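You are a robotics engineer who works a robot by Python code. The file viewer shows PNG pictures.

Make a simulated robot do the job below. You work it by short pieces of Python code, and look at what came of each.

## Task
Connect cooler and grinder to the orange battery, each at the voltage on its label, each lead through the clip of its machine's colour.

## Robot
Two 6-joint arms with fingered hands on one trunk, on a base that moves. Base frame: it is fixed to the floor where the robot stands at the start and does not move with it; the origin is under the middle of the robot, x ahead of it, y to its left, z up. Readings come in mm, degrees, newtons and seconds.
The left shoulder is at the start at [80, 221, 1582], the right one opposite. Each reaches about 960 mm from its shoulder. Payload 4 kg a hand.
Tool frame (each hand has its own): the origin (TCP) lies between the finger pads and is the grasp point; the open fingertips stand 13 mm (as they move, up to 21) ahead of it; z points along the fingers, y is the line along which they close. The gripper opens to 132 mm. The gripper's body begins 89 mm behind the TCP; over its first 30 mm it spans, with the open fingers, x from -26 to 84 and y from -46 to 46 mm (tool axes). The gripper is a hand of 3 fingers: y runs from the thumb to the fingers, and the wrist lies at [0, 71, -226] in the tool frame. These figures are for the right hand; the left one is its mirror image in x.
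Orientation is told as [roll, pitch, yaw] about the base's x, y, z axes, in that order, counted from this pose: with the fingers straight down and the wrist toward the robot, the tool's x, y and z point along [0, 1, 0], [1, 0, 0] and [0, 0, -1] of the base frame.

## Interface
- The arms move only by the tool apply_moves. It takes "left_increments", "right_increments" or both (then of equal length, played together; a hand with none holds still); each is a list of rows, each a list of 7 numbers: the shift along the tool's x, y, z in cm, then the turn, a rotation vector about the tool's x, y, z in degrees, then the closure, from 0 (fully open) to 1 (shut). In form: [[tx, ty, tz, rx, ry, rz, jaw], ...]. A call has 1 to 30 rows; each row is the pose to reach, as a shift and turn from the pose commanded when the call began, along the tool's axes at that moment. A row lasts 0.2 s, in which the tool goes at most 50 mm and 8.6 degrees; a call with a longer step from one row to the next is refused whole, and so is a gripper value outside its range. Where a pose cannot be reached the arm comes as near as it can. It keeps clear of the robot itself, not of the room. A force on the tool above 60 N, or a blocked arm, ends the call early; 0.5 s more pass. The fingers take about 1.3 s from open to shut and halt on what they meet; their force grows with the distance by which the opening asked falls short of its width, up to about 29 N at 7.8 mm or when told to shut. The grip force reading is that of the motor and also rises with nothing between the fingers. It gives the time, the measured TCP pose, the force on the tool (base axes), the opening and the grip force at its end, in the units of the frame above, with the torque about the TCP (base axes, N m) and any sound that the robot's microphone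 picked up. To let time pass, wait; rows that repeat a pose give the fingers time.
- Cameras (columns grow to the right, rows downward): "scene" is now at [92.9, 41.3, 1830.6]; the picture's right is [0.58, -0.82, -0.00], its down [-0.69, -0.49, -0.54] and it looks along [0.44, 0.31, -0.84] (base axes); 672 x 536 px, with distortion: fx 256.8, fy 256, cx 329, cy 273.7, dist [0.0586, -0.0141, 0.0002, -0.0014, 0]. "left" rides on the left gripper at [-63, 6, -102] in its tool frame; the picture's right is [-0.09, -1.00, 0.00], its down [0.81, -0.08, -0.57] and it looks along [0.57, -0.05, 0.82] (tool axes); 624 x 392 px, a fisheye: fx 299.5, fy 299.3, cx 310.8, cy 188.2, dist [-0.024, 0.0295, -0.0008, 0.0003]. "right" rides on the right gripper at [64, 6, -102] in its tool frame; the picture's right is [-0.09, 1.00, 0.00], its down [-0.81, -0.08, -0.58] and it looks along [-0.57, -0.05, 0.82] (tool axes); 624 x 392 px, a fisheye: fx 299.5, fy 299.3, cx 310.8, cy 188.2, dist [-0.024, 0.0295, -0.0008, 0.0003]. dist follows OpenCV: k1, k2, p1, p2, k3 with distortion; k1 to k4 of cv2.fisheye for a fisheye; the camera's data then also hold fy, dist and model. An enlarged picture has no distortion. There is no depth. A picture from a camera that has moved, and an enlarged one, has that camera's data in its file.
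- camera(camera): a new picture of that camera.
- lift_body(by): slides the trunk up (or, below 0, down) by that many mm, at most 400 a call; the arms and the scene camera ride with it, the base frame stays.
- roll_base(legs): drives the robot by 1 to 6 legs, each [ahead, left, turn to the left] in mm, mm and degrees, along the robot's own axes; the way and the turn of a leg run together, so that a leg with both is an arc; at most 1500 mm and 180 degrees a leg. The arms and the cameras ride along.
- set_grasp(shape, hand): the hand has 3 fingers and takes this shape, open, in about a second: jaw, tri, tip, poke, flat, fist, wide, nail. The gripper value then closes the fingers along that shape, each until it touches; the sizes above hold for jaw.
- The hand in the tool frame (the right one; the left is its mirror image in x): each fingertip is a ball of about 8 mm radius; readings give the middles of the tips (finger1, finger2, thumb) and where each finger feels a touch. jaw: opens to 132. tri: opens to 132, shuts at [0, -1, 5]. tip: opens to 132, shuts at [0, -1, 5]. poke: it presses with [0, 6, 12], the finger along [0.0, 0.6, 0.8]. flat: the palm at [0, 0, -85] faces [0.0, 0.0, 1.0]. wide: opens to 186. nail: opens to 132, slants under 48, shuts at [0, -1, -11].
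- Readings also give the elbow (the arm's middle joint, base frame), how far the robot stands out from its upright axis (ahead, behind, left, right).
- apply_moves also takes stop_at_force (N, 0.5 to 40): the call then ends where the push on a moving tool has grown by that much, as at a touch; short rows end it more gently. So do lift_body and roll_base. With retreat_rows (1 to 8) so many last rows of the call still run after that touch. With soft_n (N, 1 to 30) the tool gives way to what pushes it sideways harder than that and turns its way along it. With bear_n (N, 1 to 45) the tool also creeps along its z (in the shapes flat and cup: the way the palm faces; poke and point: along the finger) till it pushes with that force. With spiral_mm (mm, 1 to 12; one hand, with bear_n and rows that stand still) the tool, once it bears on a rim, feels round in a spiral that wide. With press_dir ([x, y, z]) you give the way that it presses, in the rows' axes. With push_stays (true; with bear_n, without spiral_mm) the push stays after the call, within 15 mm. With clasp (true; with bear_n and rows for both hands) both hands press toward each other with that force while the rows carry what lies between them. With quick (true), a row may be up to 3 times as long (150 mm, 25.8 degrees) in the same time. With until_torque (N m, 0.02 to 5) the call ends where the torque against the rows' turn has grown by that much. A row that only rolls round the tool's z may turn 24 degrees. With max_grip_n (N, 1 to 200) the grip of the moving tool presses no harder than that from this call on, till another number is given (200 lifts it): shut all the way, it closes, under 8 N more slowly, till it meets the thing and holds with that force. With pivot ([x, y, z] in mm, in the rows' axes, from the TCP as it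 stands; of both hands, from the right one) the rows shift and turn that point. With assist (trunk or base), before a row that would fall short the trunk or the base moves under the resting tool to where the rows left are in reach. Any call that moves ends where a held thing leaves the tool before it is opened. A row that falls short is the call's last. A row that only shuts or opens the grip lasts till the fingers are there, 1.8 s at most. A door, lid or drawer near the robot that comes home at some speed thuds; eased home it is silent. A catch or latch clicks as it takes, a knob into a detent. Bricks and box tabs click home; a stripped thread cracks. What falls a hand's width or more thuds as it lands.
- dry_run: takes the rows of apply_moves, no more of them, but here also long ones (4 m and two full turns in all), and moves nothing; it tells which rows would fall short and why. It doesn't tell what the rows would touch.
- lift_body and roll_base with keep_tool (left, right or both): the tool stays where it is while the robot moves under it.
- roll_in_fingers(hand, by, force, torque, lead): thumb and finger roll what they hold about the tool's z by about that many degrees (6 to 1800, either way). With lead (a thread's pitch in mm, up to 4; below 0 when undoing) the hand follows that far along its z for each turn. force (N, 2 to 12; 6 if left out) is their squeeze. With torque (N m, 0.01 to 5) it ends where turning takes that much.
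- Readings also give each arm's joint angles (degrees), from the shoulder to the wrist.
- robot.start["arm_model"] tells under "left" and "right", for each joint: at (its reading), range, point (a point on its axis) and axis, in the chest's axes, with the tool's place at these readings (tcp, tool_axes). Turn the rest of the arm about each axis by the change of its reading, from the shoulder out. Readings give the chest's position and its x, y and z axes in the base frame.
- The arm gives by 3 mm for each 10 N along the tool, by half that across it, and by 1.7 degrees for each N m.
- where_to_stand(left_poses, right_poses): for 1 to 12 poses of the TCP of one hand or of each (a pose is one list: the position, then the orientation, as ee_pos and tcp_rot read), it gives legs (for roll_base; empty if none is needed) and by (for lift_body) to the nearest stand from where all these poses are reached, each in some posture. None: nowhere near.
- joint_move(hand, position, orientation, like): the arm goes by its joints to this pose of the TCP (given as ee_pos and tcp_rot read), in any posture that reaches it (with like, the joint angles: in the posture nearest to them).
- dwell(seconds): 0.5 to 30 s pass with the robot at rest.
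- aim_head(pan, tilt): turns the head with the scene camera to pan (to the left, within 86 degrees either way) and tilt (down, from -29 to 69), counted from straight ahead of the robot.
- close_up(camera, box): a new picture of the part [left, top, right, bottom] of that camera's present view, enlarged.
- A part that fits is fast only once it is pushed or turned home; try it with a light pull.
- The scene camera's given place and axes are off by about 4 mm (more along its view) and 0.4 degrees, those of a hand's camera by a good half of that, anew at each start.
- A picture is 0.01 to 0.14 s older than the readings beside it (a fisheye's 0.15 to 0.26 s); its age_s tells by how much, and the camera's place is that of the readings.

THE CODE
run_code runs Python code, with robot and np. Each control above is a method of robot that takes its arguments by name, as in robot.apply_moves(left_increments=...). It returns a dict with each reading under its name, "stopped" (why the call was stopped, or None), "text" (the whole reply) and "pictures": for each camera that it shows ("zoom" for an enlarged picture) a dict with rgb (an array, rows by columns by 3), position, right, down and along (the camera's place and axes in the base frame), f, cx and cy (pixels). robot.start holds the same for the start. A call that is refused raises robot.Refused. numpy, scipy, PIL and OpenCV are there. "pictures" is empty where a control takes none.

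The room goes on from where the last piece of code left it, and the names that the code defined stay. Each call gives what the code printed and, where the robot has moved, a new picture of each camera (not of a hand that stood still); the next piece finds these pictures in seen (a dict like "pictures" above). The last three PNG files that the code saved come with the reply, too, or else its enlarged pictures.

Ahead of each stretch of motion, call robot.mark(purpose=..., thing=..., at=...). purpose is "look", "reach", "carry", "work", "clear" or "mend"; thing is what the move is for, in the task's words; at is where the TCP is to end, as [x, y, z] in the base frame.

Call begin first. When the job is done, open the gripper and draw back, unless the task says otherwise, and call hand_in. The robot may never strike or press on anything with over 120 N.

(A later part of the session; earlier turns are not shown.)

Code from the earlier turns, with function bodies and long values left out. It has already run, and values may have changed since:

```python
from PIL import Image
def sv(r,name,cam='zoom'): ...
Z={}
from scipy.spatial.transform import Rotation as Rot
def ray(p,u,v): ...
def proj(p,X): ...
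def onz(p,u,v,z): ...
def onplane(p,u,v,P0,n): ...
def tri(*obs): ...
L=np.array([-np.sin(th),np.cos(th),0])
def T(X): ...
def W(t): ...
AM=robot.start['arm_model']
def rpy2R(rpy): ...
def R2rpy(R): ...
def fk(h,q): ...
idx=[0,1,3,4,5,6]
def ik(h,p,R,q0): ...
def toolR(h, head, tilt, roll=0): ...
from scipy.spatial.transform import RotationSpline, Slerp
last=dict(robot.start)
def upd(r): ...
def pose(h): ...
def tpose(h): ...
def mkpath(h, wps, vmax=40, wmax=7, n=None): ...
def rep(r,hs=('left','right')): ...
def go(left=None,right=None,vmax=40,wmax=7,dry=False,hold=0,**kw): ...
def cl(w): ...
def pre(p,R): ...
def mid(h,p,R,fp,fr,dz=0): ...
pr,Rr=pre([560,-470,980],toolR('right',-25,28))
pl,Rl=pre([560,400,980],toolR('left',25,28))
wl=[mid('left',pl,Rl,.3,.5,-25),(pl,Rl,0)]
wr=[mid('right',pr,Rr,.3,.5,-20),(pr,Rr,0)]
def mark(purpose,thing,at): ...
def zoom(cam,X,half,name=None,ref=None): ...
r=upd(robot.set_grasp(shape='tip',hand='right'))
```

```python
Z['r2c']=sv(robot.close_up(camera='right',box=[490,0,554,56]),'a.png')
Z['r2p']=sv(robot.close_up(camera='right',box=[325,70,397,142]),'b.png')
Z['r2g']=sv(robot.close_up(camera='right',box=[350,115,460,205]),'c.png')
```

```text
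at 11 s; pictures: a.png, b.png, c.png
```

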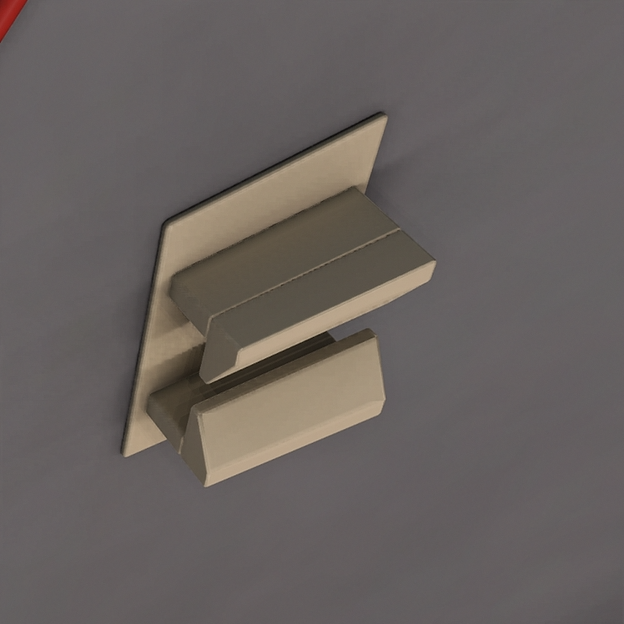

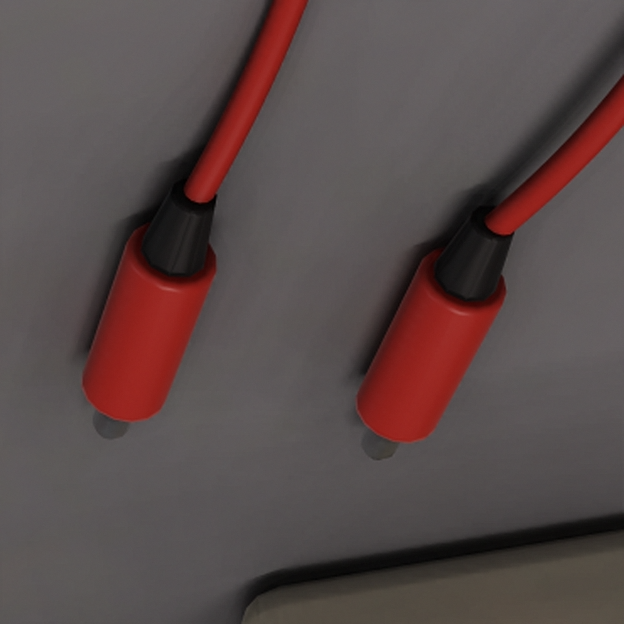

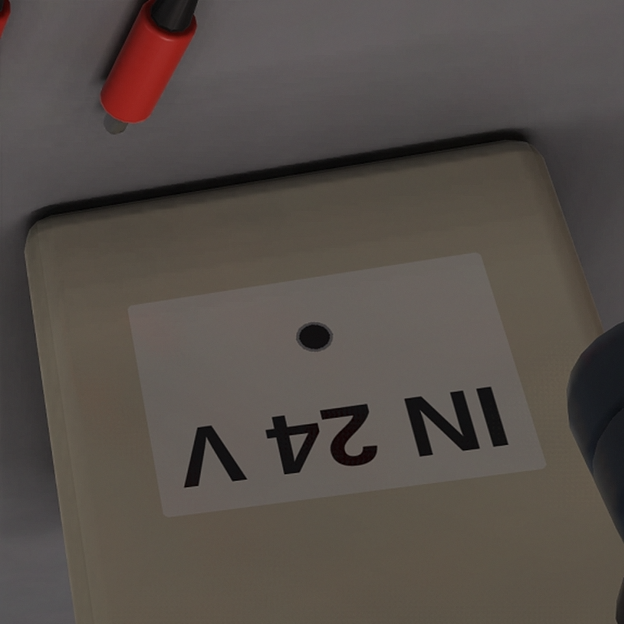

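```python
Z['s2c']=zoom('scene',[647,-300,840],14,'a.png')
Z['s2b']=zoom('scene',[811,-93,872],36,'b.png')
Z['s2g']=zoom('scene',[745,-460,860],30,'c.png')
```

```text
at 11 s; pictures: a.png, b.png, c.png
```

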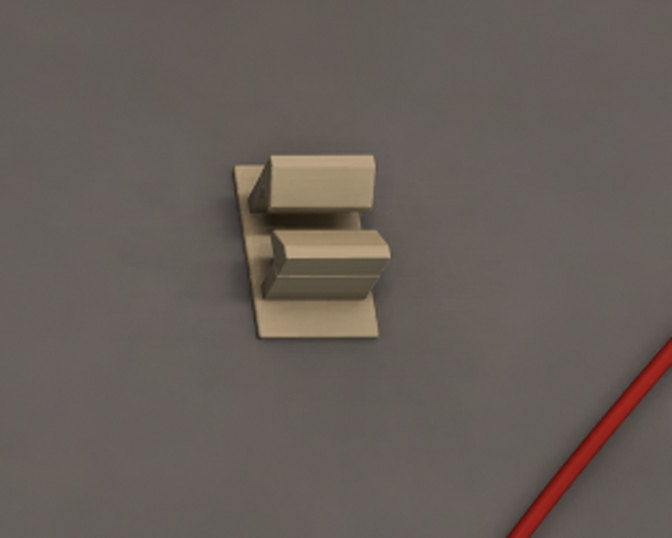

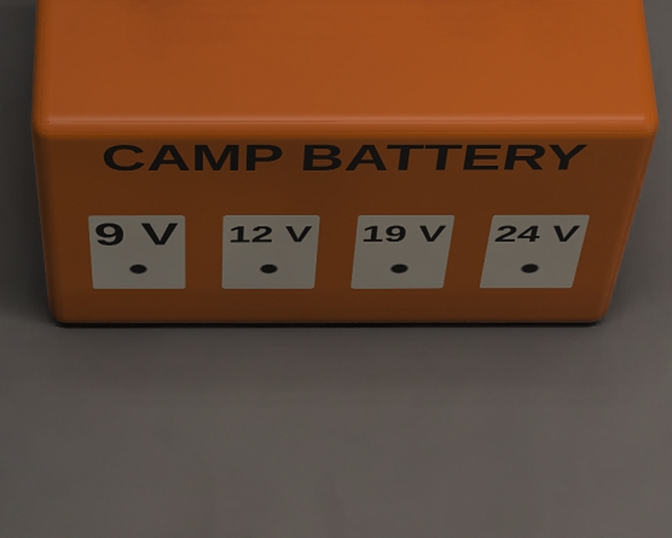

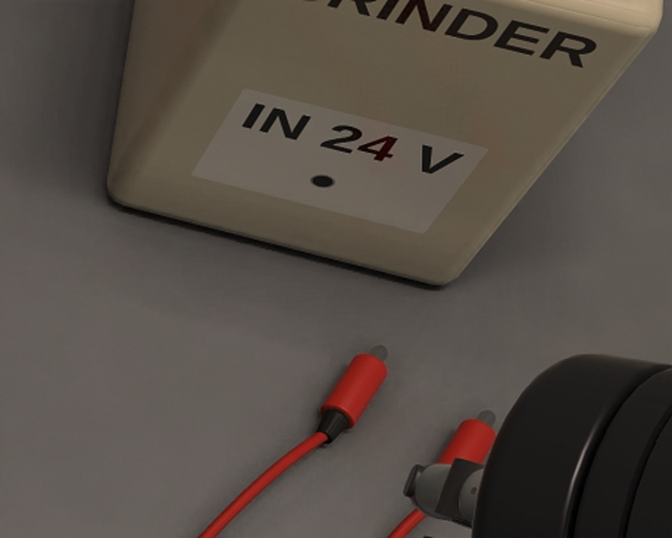

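```python
def tt(n,*obs):
    X,e=tri(*obs);print(n,T(X),e);return T(X)
rc,sc=Z['r2c'],Z['s2c']
for n,a_,b_ in [('baseNL',(386,114),(258,337)),('baseNR',(163,223),(378,336)),('topOL',(436,262),(287,257)),('topOR',(239,349),(389,257)),('topIR',(236,365),(388,245)),('lipNR',(208,383),(377,230)),('lipFR',(199,412),(372,207)),('lipFL',(377,335),(271,208)),('topFR',(206,487),(374,156)),('wallB',(172,277),(366,298)),('seam',(209,320),(380,276))]:
    tt(n,(rc,*a_),(sc,*b_))
tt('gsock rr',(Z['r1'],351.5,482.5),(Z['r2g'],314.5,336.5))
tt('gsock rs',(Z['s2g'],322.5,181.5),(Z['r2g'],314.5,336.5))
tt('gsock all',(Z['s2g'],322.5,181.5),(Z['r2g'],314.5,336.5),(Z['r1'],351.5,482.5),(Z['c'],346,248))
for n,a_,b_,c_ in [('lab BL',(469,425),(481,252),(191,175)),('lab BR',(225,471),(128,306),(424,233)),('lab TL',(506,553),(546,467),(244,89)),('lab TR',(246,598),(164,517),(488,148))]:
    tt(n,(Z['r1'],*a_),(Z['r2g'],*b_));tt(n+' s',(Z['r1'],*a_),(Z['r2g'],*b_),(Z['s2g'],*c_))
tt('p1 pin rr',(Z['r1'],215,333),(Z['r2p'],379,443))
tt('p1 pin rs',(Z['s2g'],378,353),(Z['r2p'],379,443))
tt('p1 relief rr',(Z['r1'],259,209),(Z['r2p'],497,222))
tt('p1 relief rs',(Z['s2g'],327,436),(Z['r2p'],497,222))
tt('p2 pin rr',(Z['r1'],95,319),(Z['r2p'],111,422))
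tt('p2 relief rr',(Z['r1'],128,191),(Z['r2p'],198,193))
```

```text
baseNL [ 640.9 -288.5  815.6] [0.9, 0.9]
baseNR [ 641.1 -316.6  815. ] [0.6, 0.6]
topOL [ 649.6 -290.8  841.2] [0.9, 0.9]
topOR [ 649.8 -314.4  840.5] [0.8, 0.8]
topIR [ 652.5 -314.4  840.8] [0.7, 0.7]
lipNR [ 659.3 -314.6  834.6] [0.8, 0.8]
lipFR [ 665.4 -314.5  833.8] [0.7, 0.7]
lipFL [ 665.1 -290.9  834.3] [0.9, 0.9]
topFR [ 674.9 -314.7  841.7] [0.9, 0.9]
wallB [ 649.9 -314.7  817.2] [0.8, 0.8]
seam [ 649.6 -314.7  831. ] [1.1, 1.1]
gsock rr [ 777.4 -461.6  866.5] [0.4, 0.4]
gsock rs [ 775.4 -460.1  867. ] [1.0, 1.0]
gsock all [ 777.5 -460.6  865.5] [1.5, 1.0, 1.6, 1.7]
lab BL [ 791.5 -422.7  849.5] [0.2, 0.2]
lab BL s [ 789.  -422.3  850.8] [1.1, 0.4, 1.5]
lab BR [ 765.5 -500.   850.3] [0.3, 0.3]
lab BR s [ 764.4 -499.3  850.6] [0.9, 0.4, 1.2]
lab TL [ 790.2 -423.3  906.5] [0.4, 0.4]
lab TL s [ 788.7 -422.7  906.6] [1.3, 0.5, 1.7]
lab TR [ 765.  -500.1  906.9] [0.4, 0.4]
lab TR s [ 764.2 -499.3  906.9] [1.2, 0.5, 1.6]
p1 pin rr [ 734.2 -487.8  821.7] [0.1, 0.1]
p1 pin rs [ 731.6 -486.   822.8] [1.4, 1.4]
p1 relief rr [ 701.  -460.2  821.3] [0.5, 0.5]
p1 relief rs [ 698.1 -459.   823.8] [0.4, 0.4]
p2 pin rr [ 708.2 -519.5  821.7] [0.1, 0.1]
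p2 relief rr [ 675.6 -491.8  820.6] [0.4, 0.4]
at 11 s; pictures: none, as the robot has not moved
```

```python
zt=815
def redmask(p):
    im=p['rgb'].astype(float);return (im[...,0]>1.7*im[...,1])&(im[...,0]>1.7*im[...,2])&(im[...,0]>40)
p=Z['r2p'];m=redmask(p)
for v in (40,80,120,160,300,330,360):
    xs=np.where(m[v,:330])[0]
    z=817.5 if v<200 else 822
    o,d1=ray(p,xs.min()-.5,v);_,d2=ray(p,xs.max()+.5,v);X=onz(p,xs.mean(),v,z)
    print(v,xs.min(),xs.max(),T(X),'horiz width',np.linalg.norm(X-o)*np.linalg.norm(d1-d2))
for n,uv in dict(p1rear=(471,281),p1front=(396,411),p1tip=(378,447),p1rel=(494,222),p2rear=(177,256),p2front=(123,388),p2tip=(110,426),p2rel=(196,195)).items(): print(n,T(onz(p,*uv,822)))
def crop(p,box,s,name,gain=1.0):
    im=Image.fromarray(np.clip(p['rgb']*gain,0,255).astype(np.uint8)).crop(box);im.resize((im.width*s,im.height*s),Image.BICUBIC).save(name)
crop(Z['r2c'],(130,260,290,500),4,'a.png',1.6)
crop(Z['k'],(220,110,450,380),3,'b.png',1.5)
# lead length
s=Z['c'];m=redmask(s)
pts=[(349,320),(330,333),(305,353),(280,378),(255,405),(235,433),(225,460),(229,481),(248,492),(270,486),(292,468),(312,437),(332,403),(347,376),(360,358),(378,342)]
P=np.array([T(onz(s,*q,817)) for q in pts]);print(P[:,:2].round().tolist(),np.linalg.norm(np.diff(P,axis=0),axis=1).sum())
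```

```text
40 257 291 [ 661.  -474.6  817.5] horiz width 4.211022890783282
80 239 274 [ 665.5 -478.7  817.5] horiz width 4.418314418658745
120 219 254 [ 670.  -483.3  817.5] horiz width 4.508954088415075
160 199 233 [ 674.7 -488.1  817.5] horiz width 4.475238023958927
300 107 204 [ 688.9 -503.5  822. ] horiz width 13.234087779496413
330 97 192 [ 693.3 -507.2  822. ] horiz width 13.182288607809342
360 88 180 [ 697.9 -510.9  822. ] horiz width 12.988642431304765
p1rear [ 708.9 -465.7  822. ]
p1front [ 728.5 -483.1  822. ]
p1tip [ 734.7 -488.1  822. ]
p1rel [ 700.1 -459.9  822. ]
p2rear [ 683.  -497.7  822. ]
p2front [ 702.3 -514.7  822. ]
p2tip [ 708.6 -519.7  822. ]
p2rel [ 674.5 -491.3  822. ]
[[708.0, -466.0], [689.0, -440.0], [661.0, -407.0], [628.0, -373.0], [593.0, -340.0], [558.0, -313.0], [525.0, -299.0], [501.0, -300.0], [490.0, -319.0], [497.0, -344.0], [518.0, -370.0], [556.0, -398.0], [598.0, -427.0], [633.0, -450.0], [657.0, -469.0], [679.0, -494.0]] 559.7917638835577
at 11 s; pictures: a.png, b.png
```

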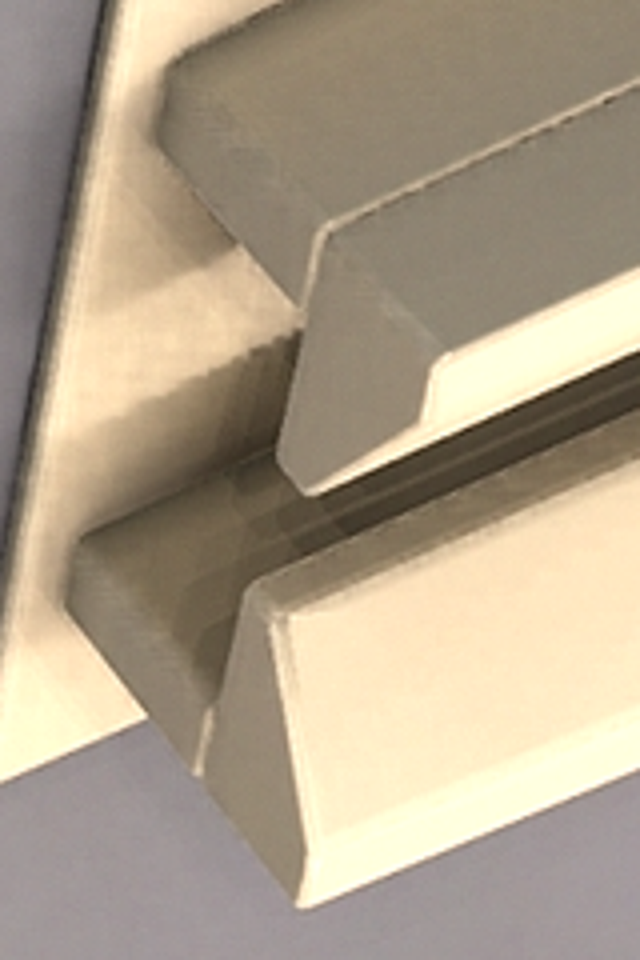

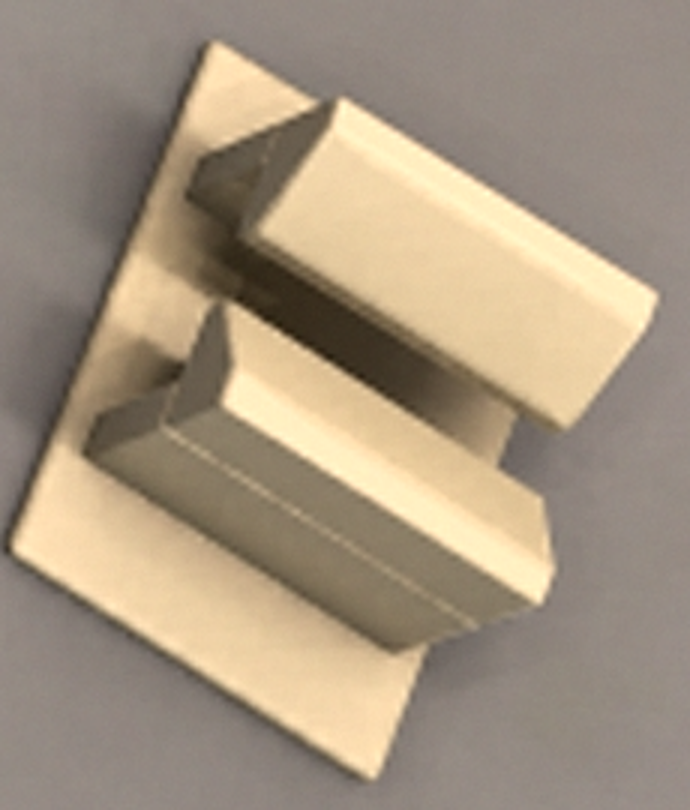

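```python
for n,(x,y) in dict(nearTop=(308,495),nearBot=(277,455),farBot=(252,582),farTop=(278,617),wallN_in_bot=(160,135),wallN_in_top=(300,308),wallF_in_bot=(82,540),wallF_out_bot=(65,603),wallF_top=(207,712),topF=(302,908),topFin=(306,857),nearOut=(442,357),nearIn=(425,422)).items():
    print(n,T(onplane(Z['r2c'],130+x/4,260+y/4,W([0,-314.6,0]),L)))
Z['r2b']=sv(robot.close_up(camera='right',box=[560,80,624,170]),'a.png')
Image.fromarray(Z['r1b']['rgb']).save('b.png')
Image.fromarray(Z['s1b']['rgb']).save('c.png')
```

```text
nearTop [ 660.7 -314.6  834.1]
nearBot [ 660.6 -314.6  831.2]
farBot [ 666.5 -314.6  831.5]
farTop [ 666.6 -314.6  834.1]
wallN_in_bot [ 654.  -314.6  817.1]
wallN_in_top [ 654.4 -314.6  830.4]
wallF_in_bot [ 673.2 -314.6  817.2]
wallF_out_bot [ 676.7 -314.6  816.8]
wallF_top [ 673.7 -314.6  830.3]
topF [ 676.6 -314.6  841.1]
topFin [ 674.4 -314.6  840.4]
nearOut [ 650.4 -314.6  841. ]
nearIn [ 653.3 -314.6  841. ]
at 11 s; pictures: a.png, b.png, c.png
```

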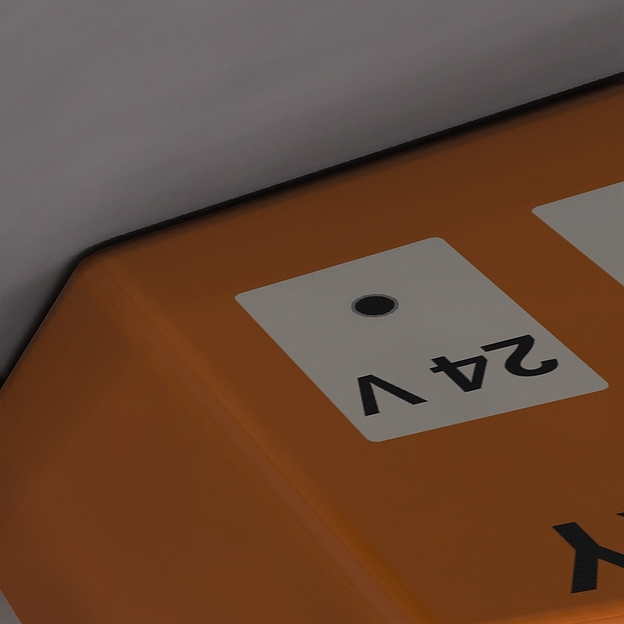

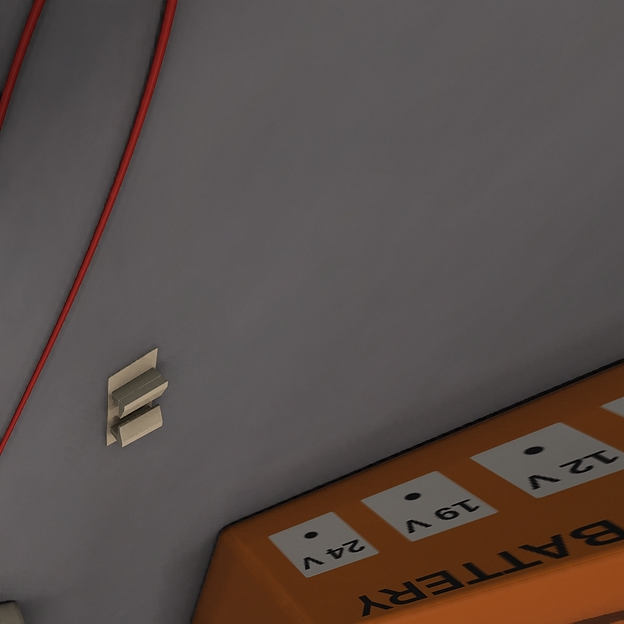

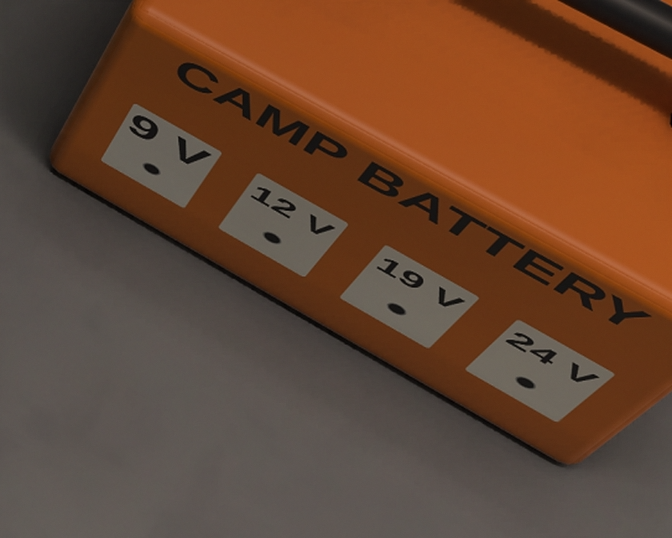

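```python
Z['l2p']=sv(robot.close_up(camera='left',box=[252,65,328,141]),'a.png')
Image.fromarray(Z['l1']['rgb']).save('b.png')
Z['s2l']=zoom('scene',[680,240,820],62,'c.png')
tt('24V',(Z['r2b'],374.5,305.5),(Z['s2b'],529.5,268.5),(Z['r1b'],311,535.5))
tt('12V',(Z['s2b'],268.5,268.5),(Z['r1b'],533.5,451),(Z['s1b'],272,238))
tt('19V',(Z['s2b'],399.5,268.5),(Z['r1b'],413,496.5),(Z['s1b'],396.5,309))
for uv in [(248,385),(215,368),(432,385),(520,385),(462,402),(280,420),(378,420),(330,404)]: print(uv,T(onz(seen['scene'],*uv,0)),T(onz(seen['scene'],*uv,250)))
```

```text
24V [ 817.2 -179.2  865.4] [0.7, 1.8, 1.7]
12V [816.4 -66.2 864. ] [1.0, 3.0, 2.9]
19V [ 816.  -122.8  864.4] [0.8, 2.8, 2.7]
(248, 385) [517.5 462.9   0. ] [478.7 390.9 250. ]
(215, 368) [620.2 686.9   0. ] [566.5 582.4 250. ]
(432, 385) [ 514.5 -666.1    0. ] [ 476.2 -574.2  250. ]
(520, 385) [  522.1 -1193.3     0. ] [  482.7 -1024.8   250. ]
(462, 402) [ 424.5 -820.6    0. ] [ 399.3 -706.2  250. ]
(280, 420) [331.1 247.7   0. ] [319.4 206.9 250. ]
(378, 420) [ 328.6 -315.4    0. ] [ 317.3 -274.4  250. ]
(330, 404) [409.3 -39.8   0. ] [386.3 -38.8 250. ]
at 11 s; pictures: a.png, b.png, c.png
```

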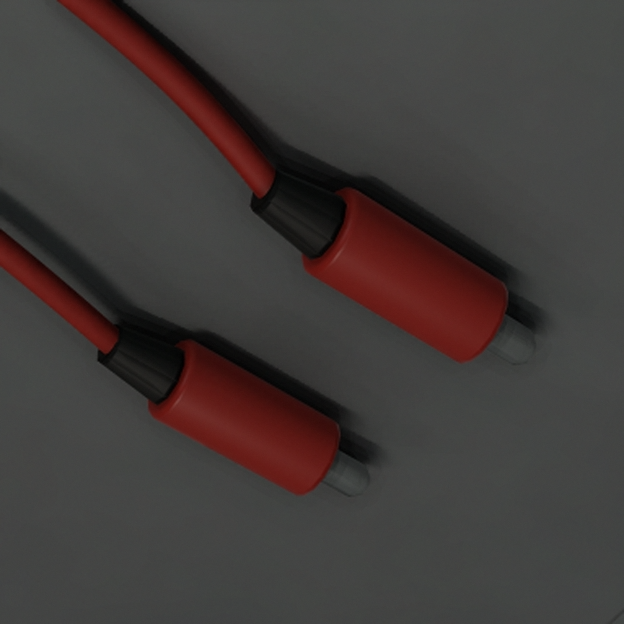

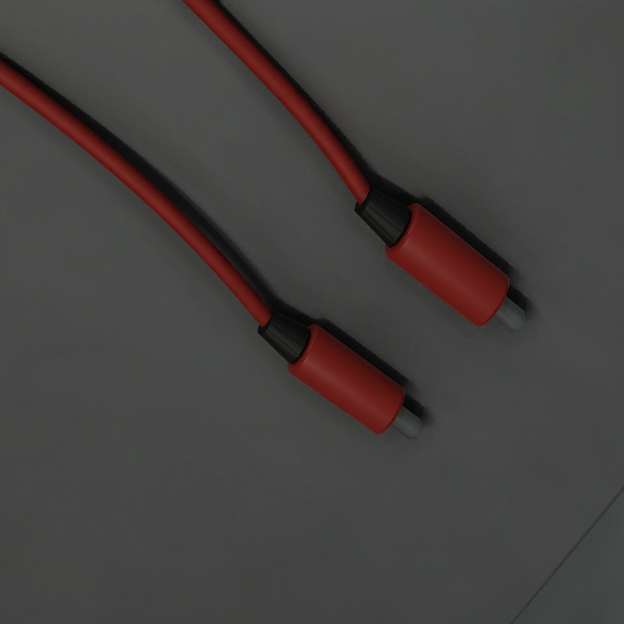

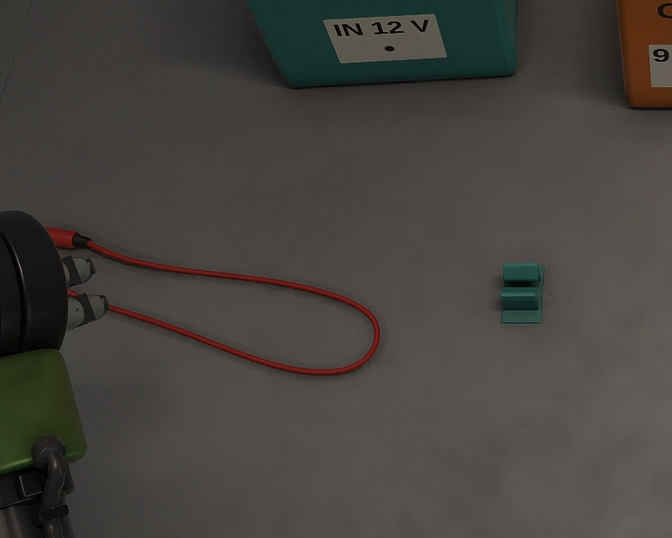

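```python
p=Z['l2p']
tt('q1 rel',(p,108,344),(Z['l1'],265,323));tt('q1 pin',(p,354,478),(Z['l1'],411,426));tt('q2 rel',(p,263,187),(Z['l1'],363,198));tt('q2 pin',(p,520,346),(Z['l1'],514,317))
for n,uv in dict(q1rear=(170,373),q1front=(315,455),q2rear=(325,223),q2front=(483,322)).items(): print(n,T(onz(p,*uv,822)))
s=Z['s2l']
pts=[(88,243),(120,258),(160,268),(220,275),(280,283),(330,293),(362,308),(377,330),(370,353),(345,369),(315,372),(270,363),(220,346),(160,324),(108,307)]
P=np.array([T(onz(s,*q,817)) for q in pts]);print(P[:,:2].round().tolist(),np.linalg.norm(np.diff(P,axis=0),axis=1).sum())
print('teal top',[T(onz(s,*q,841)) for q in [(504,264),(538,264),(501,296),(535,296)]])
print('beige top',[T(onz(Z['s2c'],*q,841)) for q in [(272,156),(374,156),(287,257),(389,257)]])
Z['l2s']=sv(robot.close_up(camera='left',box=[35,115,125,205]),'a.png')
Image.fromarray(Z['l1s']['rgb']).save('b.png')
def rz(d): return Rot.from_euler('z',d,degrees=True).as_matrix()
def chk(h,p,R,st,q0=[10,20,0,70,-40,-70,-70]):
    a0,l0,yaw,zc=st;B=rz(yaw).T
    q,e=ik(h,B@(np.array(p,float)-[a0+4,l0,zc]),B@R,q0)
    rg=np.array(AM[h]['range'])[idx];m=np.minimum(q[idx]-rg[:,0],rg[:,1]-q[idx]).min()
    pts=fk(h,q)[2]
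    return q,round(e,1),round(m),B.T@pts[3]+[a0,l0,zc],B.T@pts[5]+[a0,l0,zc]
c1=[('right',[715,430,823],75),('right',[680,-165,850],-45),('right',[803,-66,866],0),('left',[678,436,823],80),('left',[675,365,850],60),('left',[825,208,866],4)]
c2=[('left',[719,-474,823],-41),('left',[680,-10,850],45),('left',[803,-179,866],0),('right',[692,-506,823],-41),('right',[675,-595,850],-45),('right',[763,-456,866],-18)]
for c,sts in ((c1,[(170,120,0,1473),(170,120,0,1420),(170,70,15,1473),(170,70,15,1430)]),(c2,[(170,-290,0,1473),(170,-290,0,1420),(170,-200,-15,1430)])):
  for st in sts:
    print(st)
    for h,p_,hd in c: print('  ',h,p_,hd,*chk(h,p_,toolR(h,hd,28),st))
```

```text
q1 rel [701.4 409.9 824.7] [0.7, 0.7]
q1 pin [706.5 451.  826.8] [1.1, 1.1]
q2 rel [663.2 416.4 825.2] [0.7, 0.7]
q2 pin [667.9 457.1 828.3] [1.1, 1.1]
q1rear [704.9 421.2 822. ]
q1front [709.8 446.8 822. ]
q2rear [667.2 427.7 822. ]
q2front [671.9 454.6 822. ]
[[703.0, 420.0], [691.0, 394.0], [683.0, 364.0], [677.0, 319.0], [671.0, 275.0], [663.0, 238.0], [651.0, 214.0], [634.0, 201.0], [617.0, 204.0], [606.0, 220.0], [604.0, 240.0], [610.0, 272.0], [623.0, 309.0], [639.0, 355.0], [653.0, 394.0]] 454.40454476383474
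teal top [array([673.7, 112.2, 841. ]), array([673.6,  88.3, 841. ]), array([649.3, 112.4, 841. ]), array([649.2,  88.8, 841. ])]
beige top [array([ 674.4, -290.6,  841. ]), array([ 674.3, -314.3,  841. ]), array([ 648.8, -290.4,  841. ]), array([ 648.7, -313.8,  841. ])]
(170, 120, 0, 1473)
   right [715, 430, 823] 75 [-50.4  45.9   0.   12.1 -60.6 -29.4 -57. ] 13.2 10 [ 434.4  126.3 1240. ] [ 607.1  334.2 1027. ]
   right [680, -165, 850] -45 [  -8.6    4.9    0.    82.3  -44.2 -105.8  -31.4] 0.0 9 [ 315.   -90.9 1103.1] [ 651.1  -40.1 1049.2]
   right [803, -66, 866] 0 [-13.4  12.6   0.   75.1 -46.6 -76.9 -59.7] 0.0 38 [ 361.9  -73.9 1116. ] [ 693.1    4.7 1065.2]
   left [678, 436, 823] 80 [  -2.5   18.     0.    59.6  -29.4 -115.    -0.9] 4.3 0 [ 397.9  333.9 1128.9] [ 723.8  319.8 1019.4]
   left [675, 365, 850] 60 [ -13.1    9.6    0.    75.7  -36.7 -115.   -14.3] 9.1 0 [ 343.7  317.8 1110.4] [ 672.9  241.4 1045.3]
   left [825, 208, 866] 4 [-23.9  23.4   0.   59.3 -47.6 -84.3 -46. ] 0.0 31 [ 414.3  265.8 1145. ] [ 720.3  130.1 1065.1]
(170, 120, 0, 1420)
   right [715, 430, 823] 75 [-50.5  37.7   0.   37.1 -41.  -41.5 -80.9] 0.0 35 [ 411.1   98.8 1147.5] [ 615.2  346.  1022.2]
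   right [680, -165, 850] -45 [  -8.6    4.2    0.    91.9  -46.4 -112.1  -38.2] 0.0 3 [ 310.8  -91.6 1049.3] [ 651.1  -40.1 1049.2]
   right [803, -66, 866] 0 [-13.3  12.    0.   84.7 -45.5 -83.2 -66.3] 0.0 32 [ 358.2  -74.7 1061.7] [ 693.1    4.7 1065.2]
   left [678, 436, 823] 80 [  -1.9   11.5    0.    75.3  -33.1 -115.    -7.1] 37.6 0 [ 358.3  336.6 1061. ] [ 697.7  325.2 1005.4]
   left [675, 365, 850] 60 [ -12.3    5.     0.    88.9  -39.8 -115.   -21.2] 34.1 0 [ 314.9  325.4 1050.4] [ 650.8  252.1 1036.2]
   left [825, 208, 866] 4 [-23.9  21.9   0.   70.6 -47.3 -90.8 -53.2] 0.0 24 [ 406.4  269.3 1087.2] [ 720.3  130.1 1065.1]
(170, 70, 15, 1473)
   right [715, 430, 823] 75 [-41.2  45.5   0.   12.1 -60.6 -34.2 -53.3] 2.7 10 [ 464.1  120.  1238. ] [ 614.   343.3 1023.2]
   right [680, -165, 850] -45 [   1.5   -2.8    0.    91.   -43.1 -109.9  -28.4] 0.0 5 [ 319.7 -119.5 1096.9] [ 651.1  -40.1 1049.2]
   right [803, -66, 866] 0 [ -3.2   5.    0.   84.8 -46.9 -81.9 -57.9] 0.0 33 [ 368.1 -102.  1103.3] [ 693.1    4.7 1065.2]
   left [678, 436, 823] 80 [ -13.2   32.2    0.    37.3  -30.2 -106.6   -0.3] 0.0 8 [ 418.1  309.7 1176.9] [ 725.2  319.4 1022.1]
   left [675, 365, 850] 60 [ -22.5   20.     0.    61.9  -38.2 -110.9  -16.8] 0.0 4 [ 348.7  281.3 1134.3] [ 679.2  237.9 1049.1]
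   left [825, 208, 866] 4 [-32.9  33.2   0.   43.3 -48.8 -75.7 -45.3] 0.0 39 [ 411.9  229.6 1180.9] [ 720.3  130.1 1065.1]
(170, 70, 15, 1430)
   right [715, 430, 823] 75 [-41.2  34.4   0.   41.2 -43.3 -45.8 -75.7] 0.0 39 [ 436.    78.2 1143.1] [ 615.2  346.  1022.2]
   right [680, -165, 850] -45 [   1.5   -3.4    0.    98.8  -45.2 -115.   -33.9] 0.2 0 [ 316.2 -120.4 1053.8] [ 650.9  -40.2 1049.1]
   right [803, -66, 866] 0 [ -3.2   4.7   0.   92.3 -46.4 -86.8 -63.2] 0.0 28 [ 366.1 -102.6 1059.9] [ 693.1    4.7 1065.2]
   left [678, 436, 823] 80 [ -13.2   27.9    0.    51.8  -32.4 -115.    -6.1] 3.0 0 [ 395.5  309.1 1117.5] [ 725.3  319.6 1019.9]
   left [675, 365, 850] 60 [ -22.3   17.6    0.    72.   -40.5 -115.   -22.4] 8.1 0 [ 335.   283.6 1084.9] [ 674.   240.2 1045.3]
   left [825, 208, 866] 4 [-32.9  30.4   0.   55.5 -47.4 -81.9 -52.4] 0.0 33 [ 398.1  234.1 1126.7] [ 720.3  130.1 1065.1]
(170, -290, 0, 1473)
   left [719, -474, 823] -41 [-48.6  26.3   0.   47.3 -49.9 -63.2 -52.5] 0.0 45 [ 378.4 -219.8 1154.4] [ 588.7 -457.9 1022.1]
   left [680, -10, 850] 45 [  -9.2    5.     0.    82.1  -44.  -106.1  -30.9] 0.0 9 [ 315.6  -80.8 1103.4] [ 651.1 -134.9 1049.1]
   left [803, -179, 866] 0 [-22.   16.5   0.   69.6 -47.4 -82.1 -52.6] 0.0 33 [ 378.8 -123.1 1125.1] [ 693.1 -249.7 1065.1]
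   right [692, -506, 823] -41 [ -17.4    8.8    0.    72.8  -41.7 -105.   -23.8] 0.0 10 [ 336.7 -482.9 1108.8] [ 654.4 -383.1 1022.2]
   right [675, -595, 850] -45 [  -5.9    3.7    0.    83.7  -44.9 -104.1  -33.6] 0.0 11 [ 307.8 -505.  1101.7] [ 646.1 -470.1 1049.2]
   right [763, -456, 866] -18 [-19.7  12.9   0.   74.7 -46.9 -94.7 -43. ] 0.0 20 [ 359.7 -470.7 1116.5] [ 680.1 -356.  1065.2]
(170, -290, 0, 1420)
   left [719, -474, 823] -41 [-48.6  22.8   0.   62.1 -46.3 -70.7 -61.7] 0.0 44 [ 365.5 -204.9 1089.8] [ 588.7 -457.9 1022.1]
   left [680, -10, 850] 45 [  -9.2    4.3    0.    91.8  -46.2 -112.5  -37.7] 0.0 3 [ 311.4  -80.1 1049.6] [ 651.1 -134.9 1049.1]
   left [803, -179, 866] 0 [-21.9  15.7   0.   79.7 -46.9 -88.4 -59.4] 0.0 27 [ 374.  -121.1 1070. ] [ 693.1 -249.7 1065.1]
   right [692, -506, 823] -41 [ -17.4    7.3    0.    83.7  -43.8 -111.9  -30.5] 0.0 3 [ 327.5 -485.8 1053.4] [ 654.4 -383.1 1022.2]
   right [675, -595, 850] -45 [  -5.9    3.1    0.    93.3  -46.9 -110.3  -40.3] 0.0 5 [ 303.8 -505.4 1048. ] [ 646.1 -470.1 1049.2]
   right [763, -456, 866] -18 [ -19.7   12.3    0.    84.4  -47.8 -100.8  -49.7] 0.0 14 [ 356.1 -472.  1062.3] [ 680.1 -356.  1065.2]
(170, -200, -15, 1430)
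   left [719, -474, 823] -41 [-42.4  26.9   0.   53.9 -48.1 -74.5 -52.3] 0.0 41 [ 410.1 -178.4 1113.6] [ 588.7 -457.9 1022.1]
   left [680, -10, 850] 45 [  -4.3   -3.5    0.    98.1  -42.9 -115.   -28.6] 14.5 0 [ 314.7  -11.7 1053.9] [ 639.3 -125.4 1044.5]
   left [803, -179, 866] 0 [-16.7  12.4   0.   82.5 -47.6 -95.3 -52.4] 0.0 20 [ 400.6  -68.6 1072.7] [ 693.1 -249.7 1065.1]
   right [692, -506, 823] -41 [ -21.1   14.6    0.    72.4  -45.5 -101.1  -35.9] 0.0 14 [ 316.7 -419.5 1077.3] [ 654.4 -383.1 1022.2]
   right [675, -595, 850] -45 [-10.5  12.4   0.   79.8 -47.2 -99.9 -44.5] 0.0 15 [ 303.8 -442.9 1072.6] [ 646.1 -470.1 1049.2]
   right [763, -456, 866] -18 [-23.9  18.7   0.   73.6 -47.3 -90.  -53.8] 0.0 25 [ 340.8 -409.2 1087.8] [ 680.1 -356.  1065.2]
at 11 s; pictures: a.png, b.png
```

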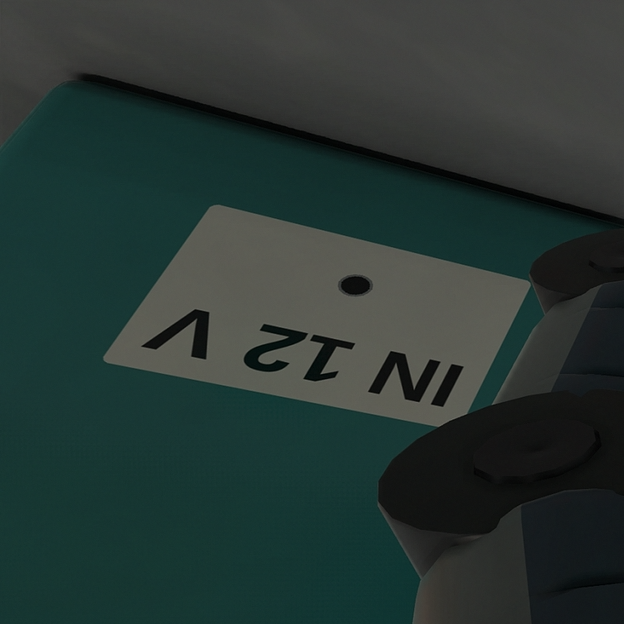

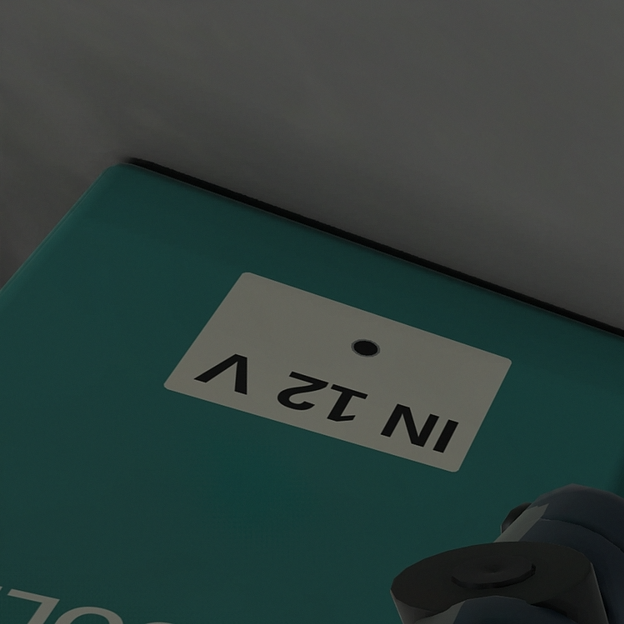

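```python
tt('c sock',(Z['l2s'],355.5,285.5),(Z['l1s'],366,348.5));tt('c sock+s',(Z['l2s'],355.5,285.5),(Z['l1s'],366,348.5),(Z['s2l'],389.5,48.5),(Z['g'],318,208))
tt('c BR',(Z['l2s'],215,204),(Z['l1s'],245,271),(Z['s2l'],446,57));tt('c BL',(Z['l2s'],531,282),(Z['l1s'],513,360),(Z['s2l'],340,63));tt('c TR',(Z['l2s'],103,361),(Z['l1s'],163,387),(Z['s2l'],435,13))
st=(149,-30,0,1473)
for h,p_,hd,tl in [('left',[707,434,826],79,28),('left',[698,415,865],79,28),('left',[690,330,950],45,28),('left',[665,150,1020],-10,28),('left',[662,20,1000],-55,28),('left',[662,-100,850],-80,28),('left',[780,-66,866],0,28),('left',[803,-66,866],0,28),('left',[665,380,826],88,28),('left',[835,208,866],4,28)]:
    print(h,p_,hd,*chk(h,p_,toolR(h,hd,tl),st))
TILT=28
q1=np.array([706.8,433.3,823.])
Rg=toolR('left',79.5,TILT)
pg=q1-5*Rg[:,2]
go(left=[(pg-45*Rg[:,2],Rg,cl(26))],dry=True)
```

```text
c sock [834.3 201.4 871.2] [0.2, 0.2]
c sock+s [832.7 203.8 874.1] [2.2, 2.1, 2.1, 2.0]
c BR [834.9 164.2 858. ] [1.6, 1.7, 3.1]
c BL [829.7 242.8 858.3] [1.7, 1.6, 3.1]
c TR [836.6 163.4 912.1] [1.3, 1.7, 3.0]
left [707, 434, 826] 79 [  13.5   32.6    0.    37.   -37.1 -100.1  -10.6] 0.0 15 [ 452.8  244.9 1178.9] [ 752.2  316.5 1025.1]
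left [698, 415, 865] 79 [  11.7   25.6    0.    55.7  -38.2 -110.4  -16.6] 0.0 5 [ 417.5  230.2 1152.4] [ 743.2  297.5 1064.1]
left [690, 330, 950] 45 [   1.9    8.7    0.    94.2  -49.1 -108.9  -50.9] 0.0 6 [ 319.6  193.6 1108.8] [ 661.1  205.1 1149.1]
left [665, 150, 1020] -10 [-16.   -4.2   0.  121.2 -42.6 -92.9 -85.4] 0.0 22 [ 235.3  187.5 1096.7] [ 544.4   98.8 1219.1]
left [662, 20, 1000] -55 [ -21.5   -4.4    0.   117.9  -20.9  -70.9 -113.9] 0.0 29 [ 233.9  187.  1096.7] [ 539.3   66.2 1199.1]
left [662, -100, 850] -80 [ -29.9    3.     0.    84.5  -11.8  -41.3 -124.1] 0.0 48 [ 275.2  161.7 1101.1] [ 570.    -8.  1049.1]
left [780, -66, 866] 0 [-36.3  30.9   0.   47.3 -46.9 -87.2 -37. ] 0.0 28 [ 406.4   57.  1171.6] [ 670.1 -136.7 1065.1]
left [803, -66, 866] 0 [-35.   36.1   0.   38.1 -47.4 -83.6 -35.1] 0.0 31 [ 431.3   46.1 1193.6] [ 693.1 -136.7 1065.1]
left [665, 380, 826] 88 [   9.2   24.1    0.    51.3  -31.  -112.    -3. ] 0.0 3 [ 410.4  220.3 1147.1] [ 727.9  271.6 1025.1]
left [835, 208, 866] 4 [ -6.8  21.5   0.   62.3 -47.1 -72.4 -58.5] 0.0 43 [ 396.6  169.9 1138.9] [ 730.3  130.1 1065.1]
11 every row is in reach
left fingertips at the last pose, as now bent (base frame): [[431.0, 752.0, 856.0], [423.0, 772.0, 867.0], [290.0, 703.0, 862.0]]
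at 11 s; pictures: scene
```

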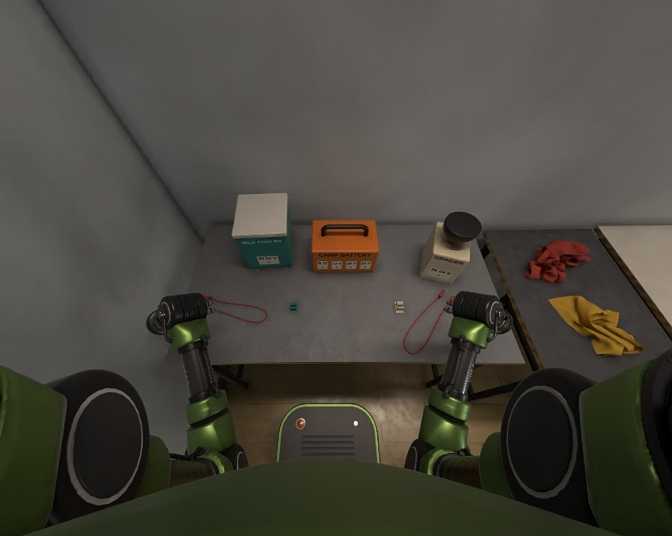

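```python
mark('reach',"cooler's lead, battery plug",pg)
upd(robot.set_grasp(shape='tip',hand='left'))
r=go(left=[(pg-45*Rg[:,2],Rg,cl(26))])
print(r['left_fingertips'])
Z['l3']=zoom('left',[700,425,830],75,'a.png')
Z['s3']=zoom('scene',[700,400,880],45,'b.png')
```

```text
t 14.6 stopped None {}
left T [702.4 411.4 867.3] F [ 0.7  0.  -0.5] M [0.01, 0.0, 0.02] w 26.9 gf 0.0 q [11.9, 25.8, 0.0, 56.1, -38.0, -111.2, -16.4]
   left joints allow a turn about the tool's z of [150.0, -190.0]
[[-11.8, 19.7, 4.5], [12.1, 19.6, 3.9], [0.0, -20.2, 3.1]]
at 15 s; pictures: scene, left, a.png, b.png
```

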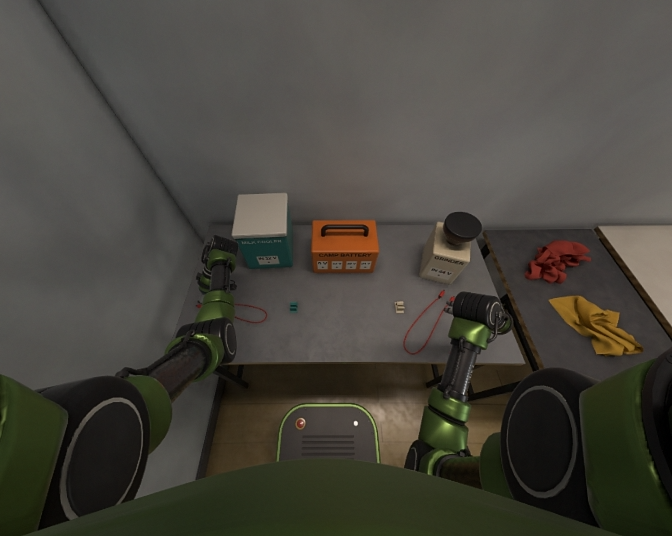

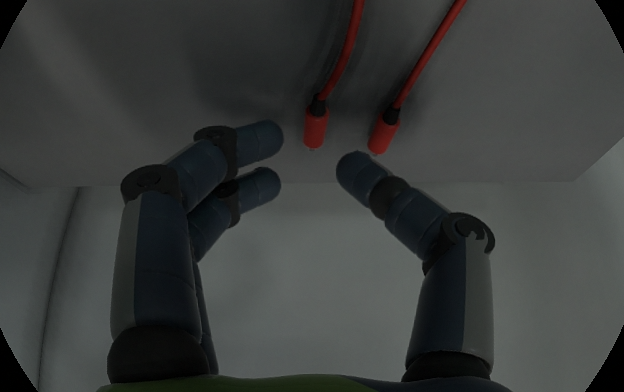

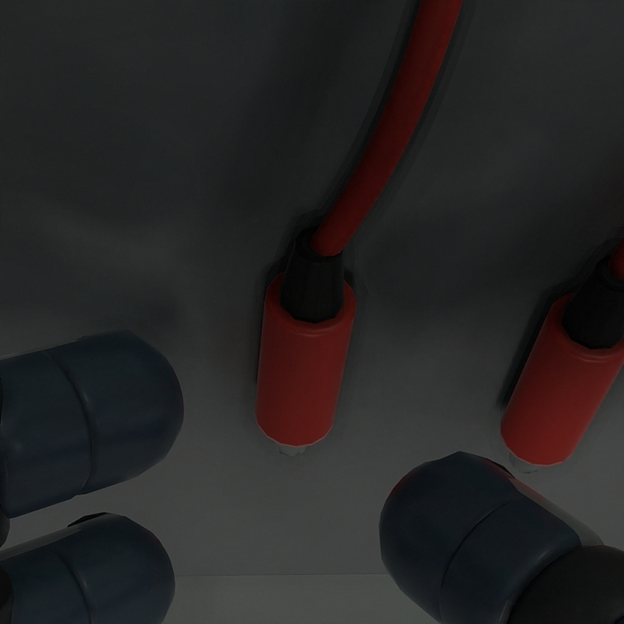

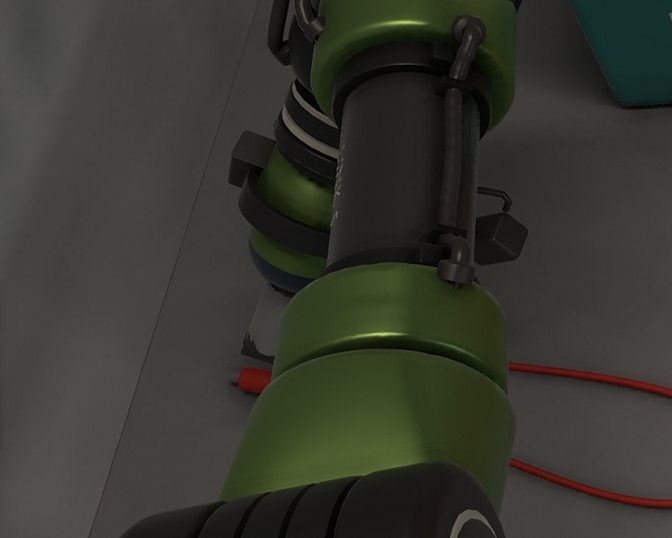

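```python
p,R=pose('left')
def intool(h,pic,u,v,y=None,x=None):
    p,R=pose(h)
    X=onplane(pic,u,v,p+R[:,1]*y,R[:,1]) if y is not None else onplane(pic,u,v,p+R[:,0]*x,R[:,0])
    return R.T@(X-p)
s=Z['s3']
for n,uv in dict(box1=(229,180),box2=(240,131),ring=(238,205),dome=(248,245),palm=(252,265),flange=(275,125),cable=(267,45),cam=(527,237),knuckle=(243,345)).items():
    print(n,[intool('left',s,*uv,y=y) for y in (-30,0,30,60)])
print(Z['l3']['f'])
z=Z['l3']
for n,tip in zip(('f1','f2','th'),last['left_fingertips']):
    X=p+R@np.array(tip);print(n,proj(z,X),'px/mm',z['f']/((X-z['position'])@z['along']))
Z['s3b']=zoom('scene',[720,370,980],40,'a.png')
Z['s3c']=zoom('scene',[540,-430,1120],55,'b.png')
tt('q1 rel',(Z['l2p'],108,344),(Z['l1'],265,323),(z,322,243));
tt('q1 rel',(Z['l2p'],108,344),(z,322,243));
for n,uv in dict(q1rear=(310,306),q1front=(294,415),q2rear=(590,330),q2front=(540,433)).items(): print(n,T(onz(z,*uv,822)),T(onz(z,*uv,824)))
```

```text
box1 [array([  39.8,  -30. , -157.6]), array([ 48.7,  -0. , -82.7]), array([57.6, 30. , -7.7]), array([66.6, 60. , 67.2])]
box2 [array([  38.3,  -30. , -210.1]), array([  47.1,    0. , -139.9]), array([ 55.9,  30. , -69.6]), array([64.7, 60. ,  0.6])]
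ring [array([  34.8,  -30. , -134.4]), array([ 43.3,  -0. , -57.3]), array([51.7, 30. , 19.7]), array([60.2, 60. , 96.7])]
dome [array([ 28. , -30. , -92.9]), array([ 35.9,  -0. , -12.1]), array([43.8, 30. , 68.6]), array([ 51.7,  60. , 149.4])]
palm [array([ 24.9, -30. , -70.3]), array([32.5,  0. , 12.4]), array([40.1, 30. , 95.2]), array([ 47.7,  60. , 177.9])]
flange [array([  25.9,  -30. , -227.7]), array([  33.6,   -0. , -159.1]), array([ 41.3,  30. , -90.4]), array([ 49. ,  60. , -21.7])]
cable [array([  33.5,  -30. , -292.8]), array([  41.8,   -0. , -229.9]), array([  50.2,   30. , -167. ]), array([  58.6,   60. , -104.1])]
cam [array([ -78.3,  -30. , -210.9]), array([ -79.9,    0. , -140.7]), array([-81.5,  30. , -70.5]), array([-83.1,  60. ,  -0.3])]
knuckle [array([ 22.2, -30. ,  43.3]), array([ 29.5,  -0. , 136.2]), array([ 36.9,  30. , 229.1]), array([ 44.3,  60. , 322. ])]
1116.4
f1 [ 89.8 393.5] px/mm 9.561680429420262
f2 [ 91.4 584.1] px/mm 8.589550175050007
th [448.3 526.4] px/mm 8.965126103702895
q1 rel [697.4 408.9 829. ] [0.8, 1.0, 0.2]
q1 rel [697.3 409.5 828.3] [0.0, 0.0]
q1rear [700.4 427.7 822. ] [700.1 425.4 824. ]
q1front [704.9 452.8 822. ] [704.6 450.1 824. ]
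q2rear [661.2 434.7 822. ] [661.7 432.4 824. ]
q2front [665.6 459.5 822. ] [666.1 456.6 824. ]
at 15 s; pictures: a.png, b.png
```

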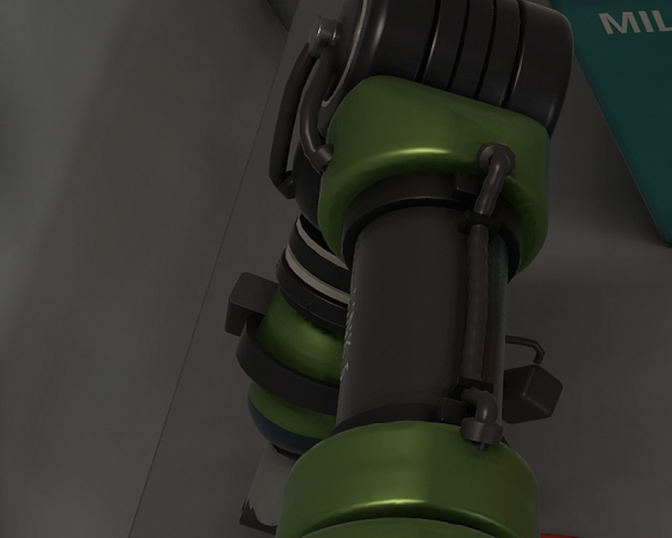

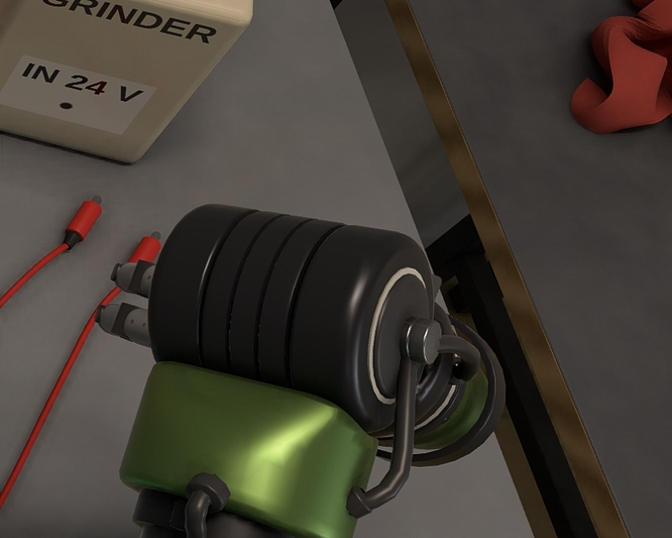

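```python
Z['l3f']=sv(robot.close_up(camera='left',box=[320,125,480,285]),'a.png')
Z['l3g']=sv(robot.close_up(camera='left',box=[170,105,300,235]),'b.png')
S=seen['left'] if 'left' in seen else robot.camera(camera='left')['pictures']['left']
for n,uv in dict(tip=(355,168),dj=(388,198),mid=(415,215),mj=(455,240)).items(): print(n,intool('left',S,*uv,x=0))
for n,uv in dict(tip=(264,138),dj=(225,148),mj=(160,190)).items(): print(n,intool('left',S,*uv,x=-12))
for n in ('a.png','b.png'):
    im=np.array(Image.open(n)).astype(float);Image.fromarray(np.clip(im*2.5,0,255).astype(np.uint8)).save(n)
```

```text
tip [ -0.  -20.8   5. ]
dj [  0.  -31.2 -15. ]
mid [ -0.  -39.7 -24.3]
mj [ -0.  -51.8 -36.9]
tip [-12.   17.6   2.2]
dj [-12.   30.8  -8.1]
mj [-12.   44.7 -36.4]
at 15 s; pictures: a.png, b.png
```

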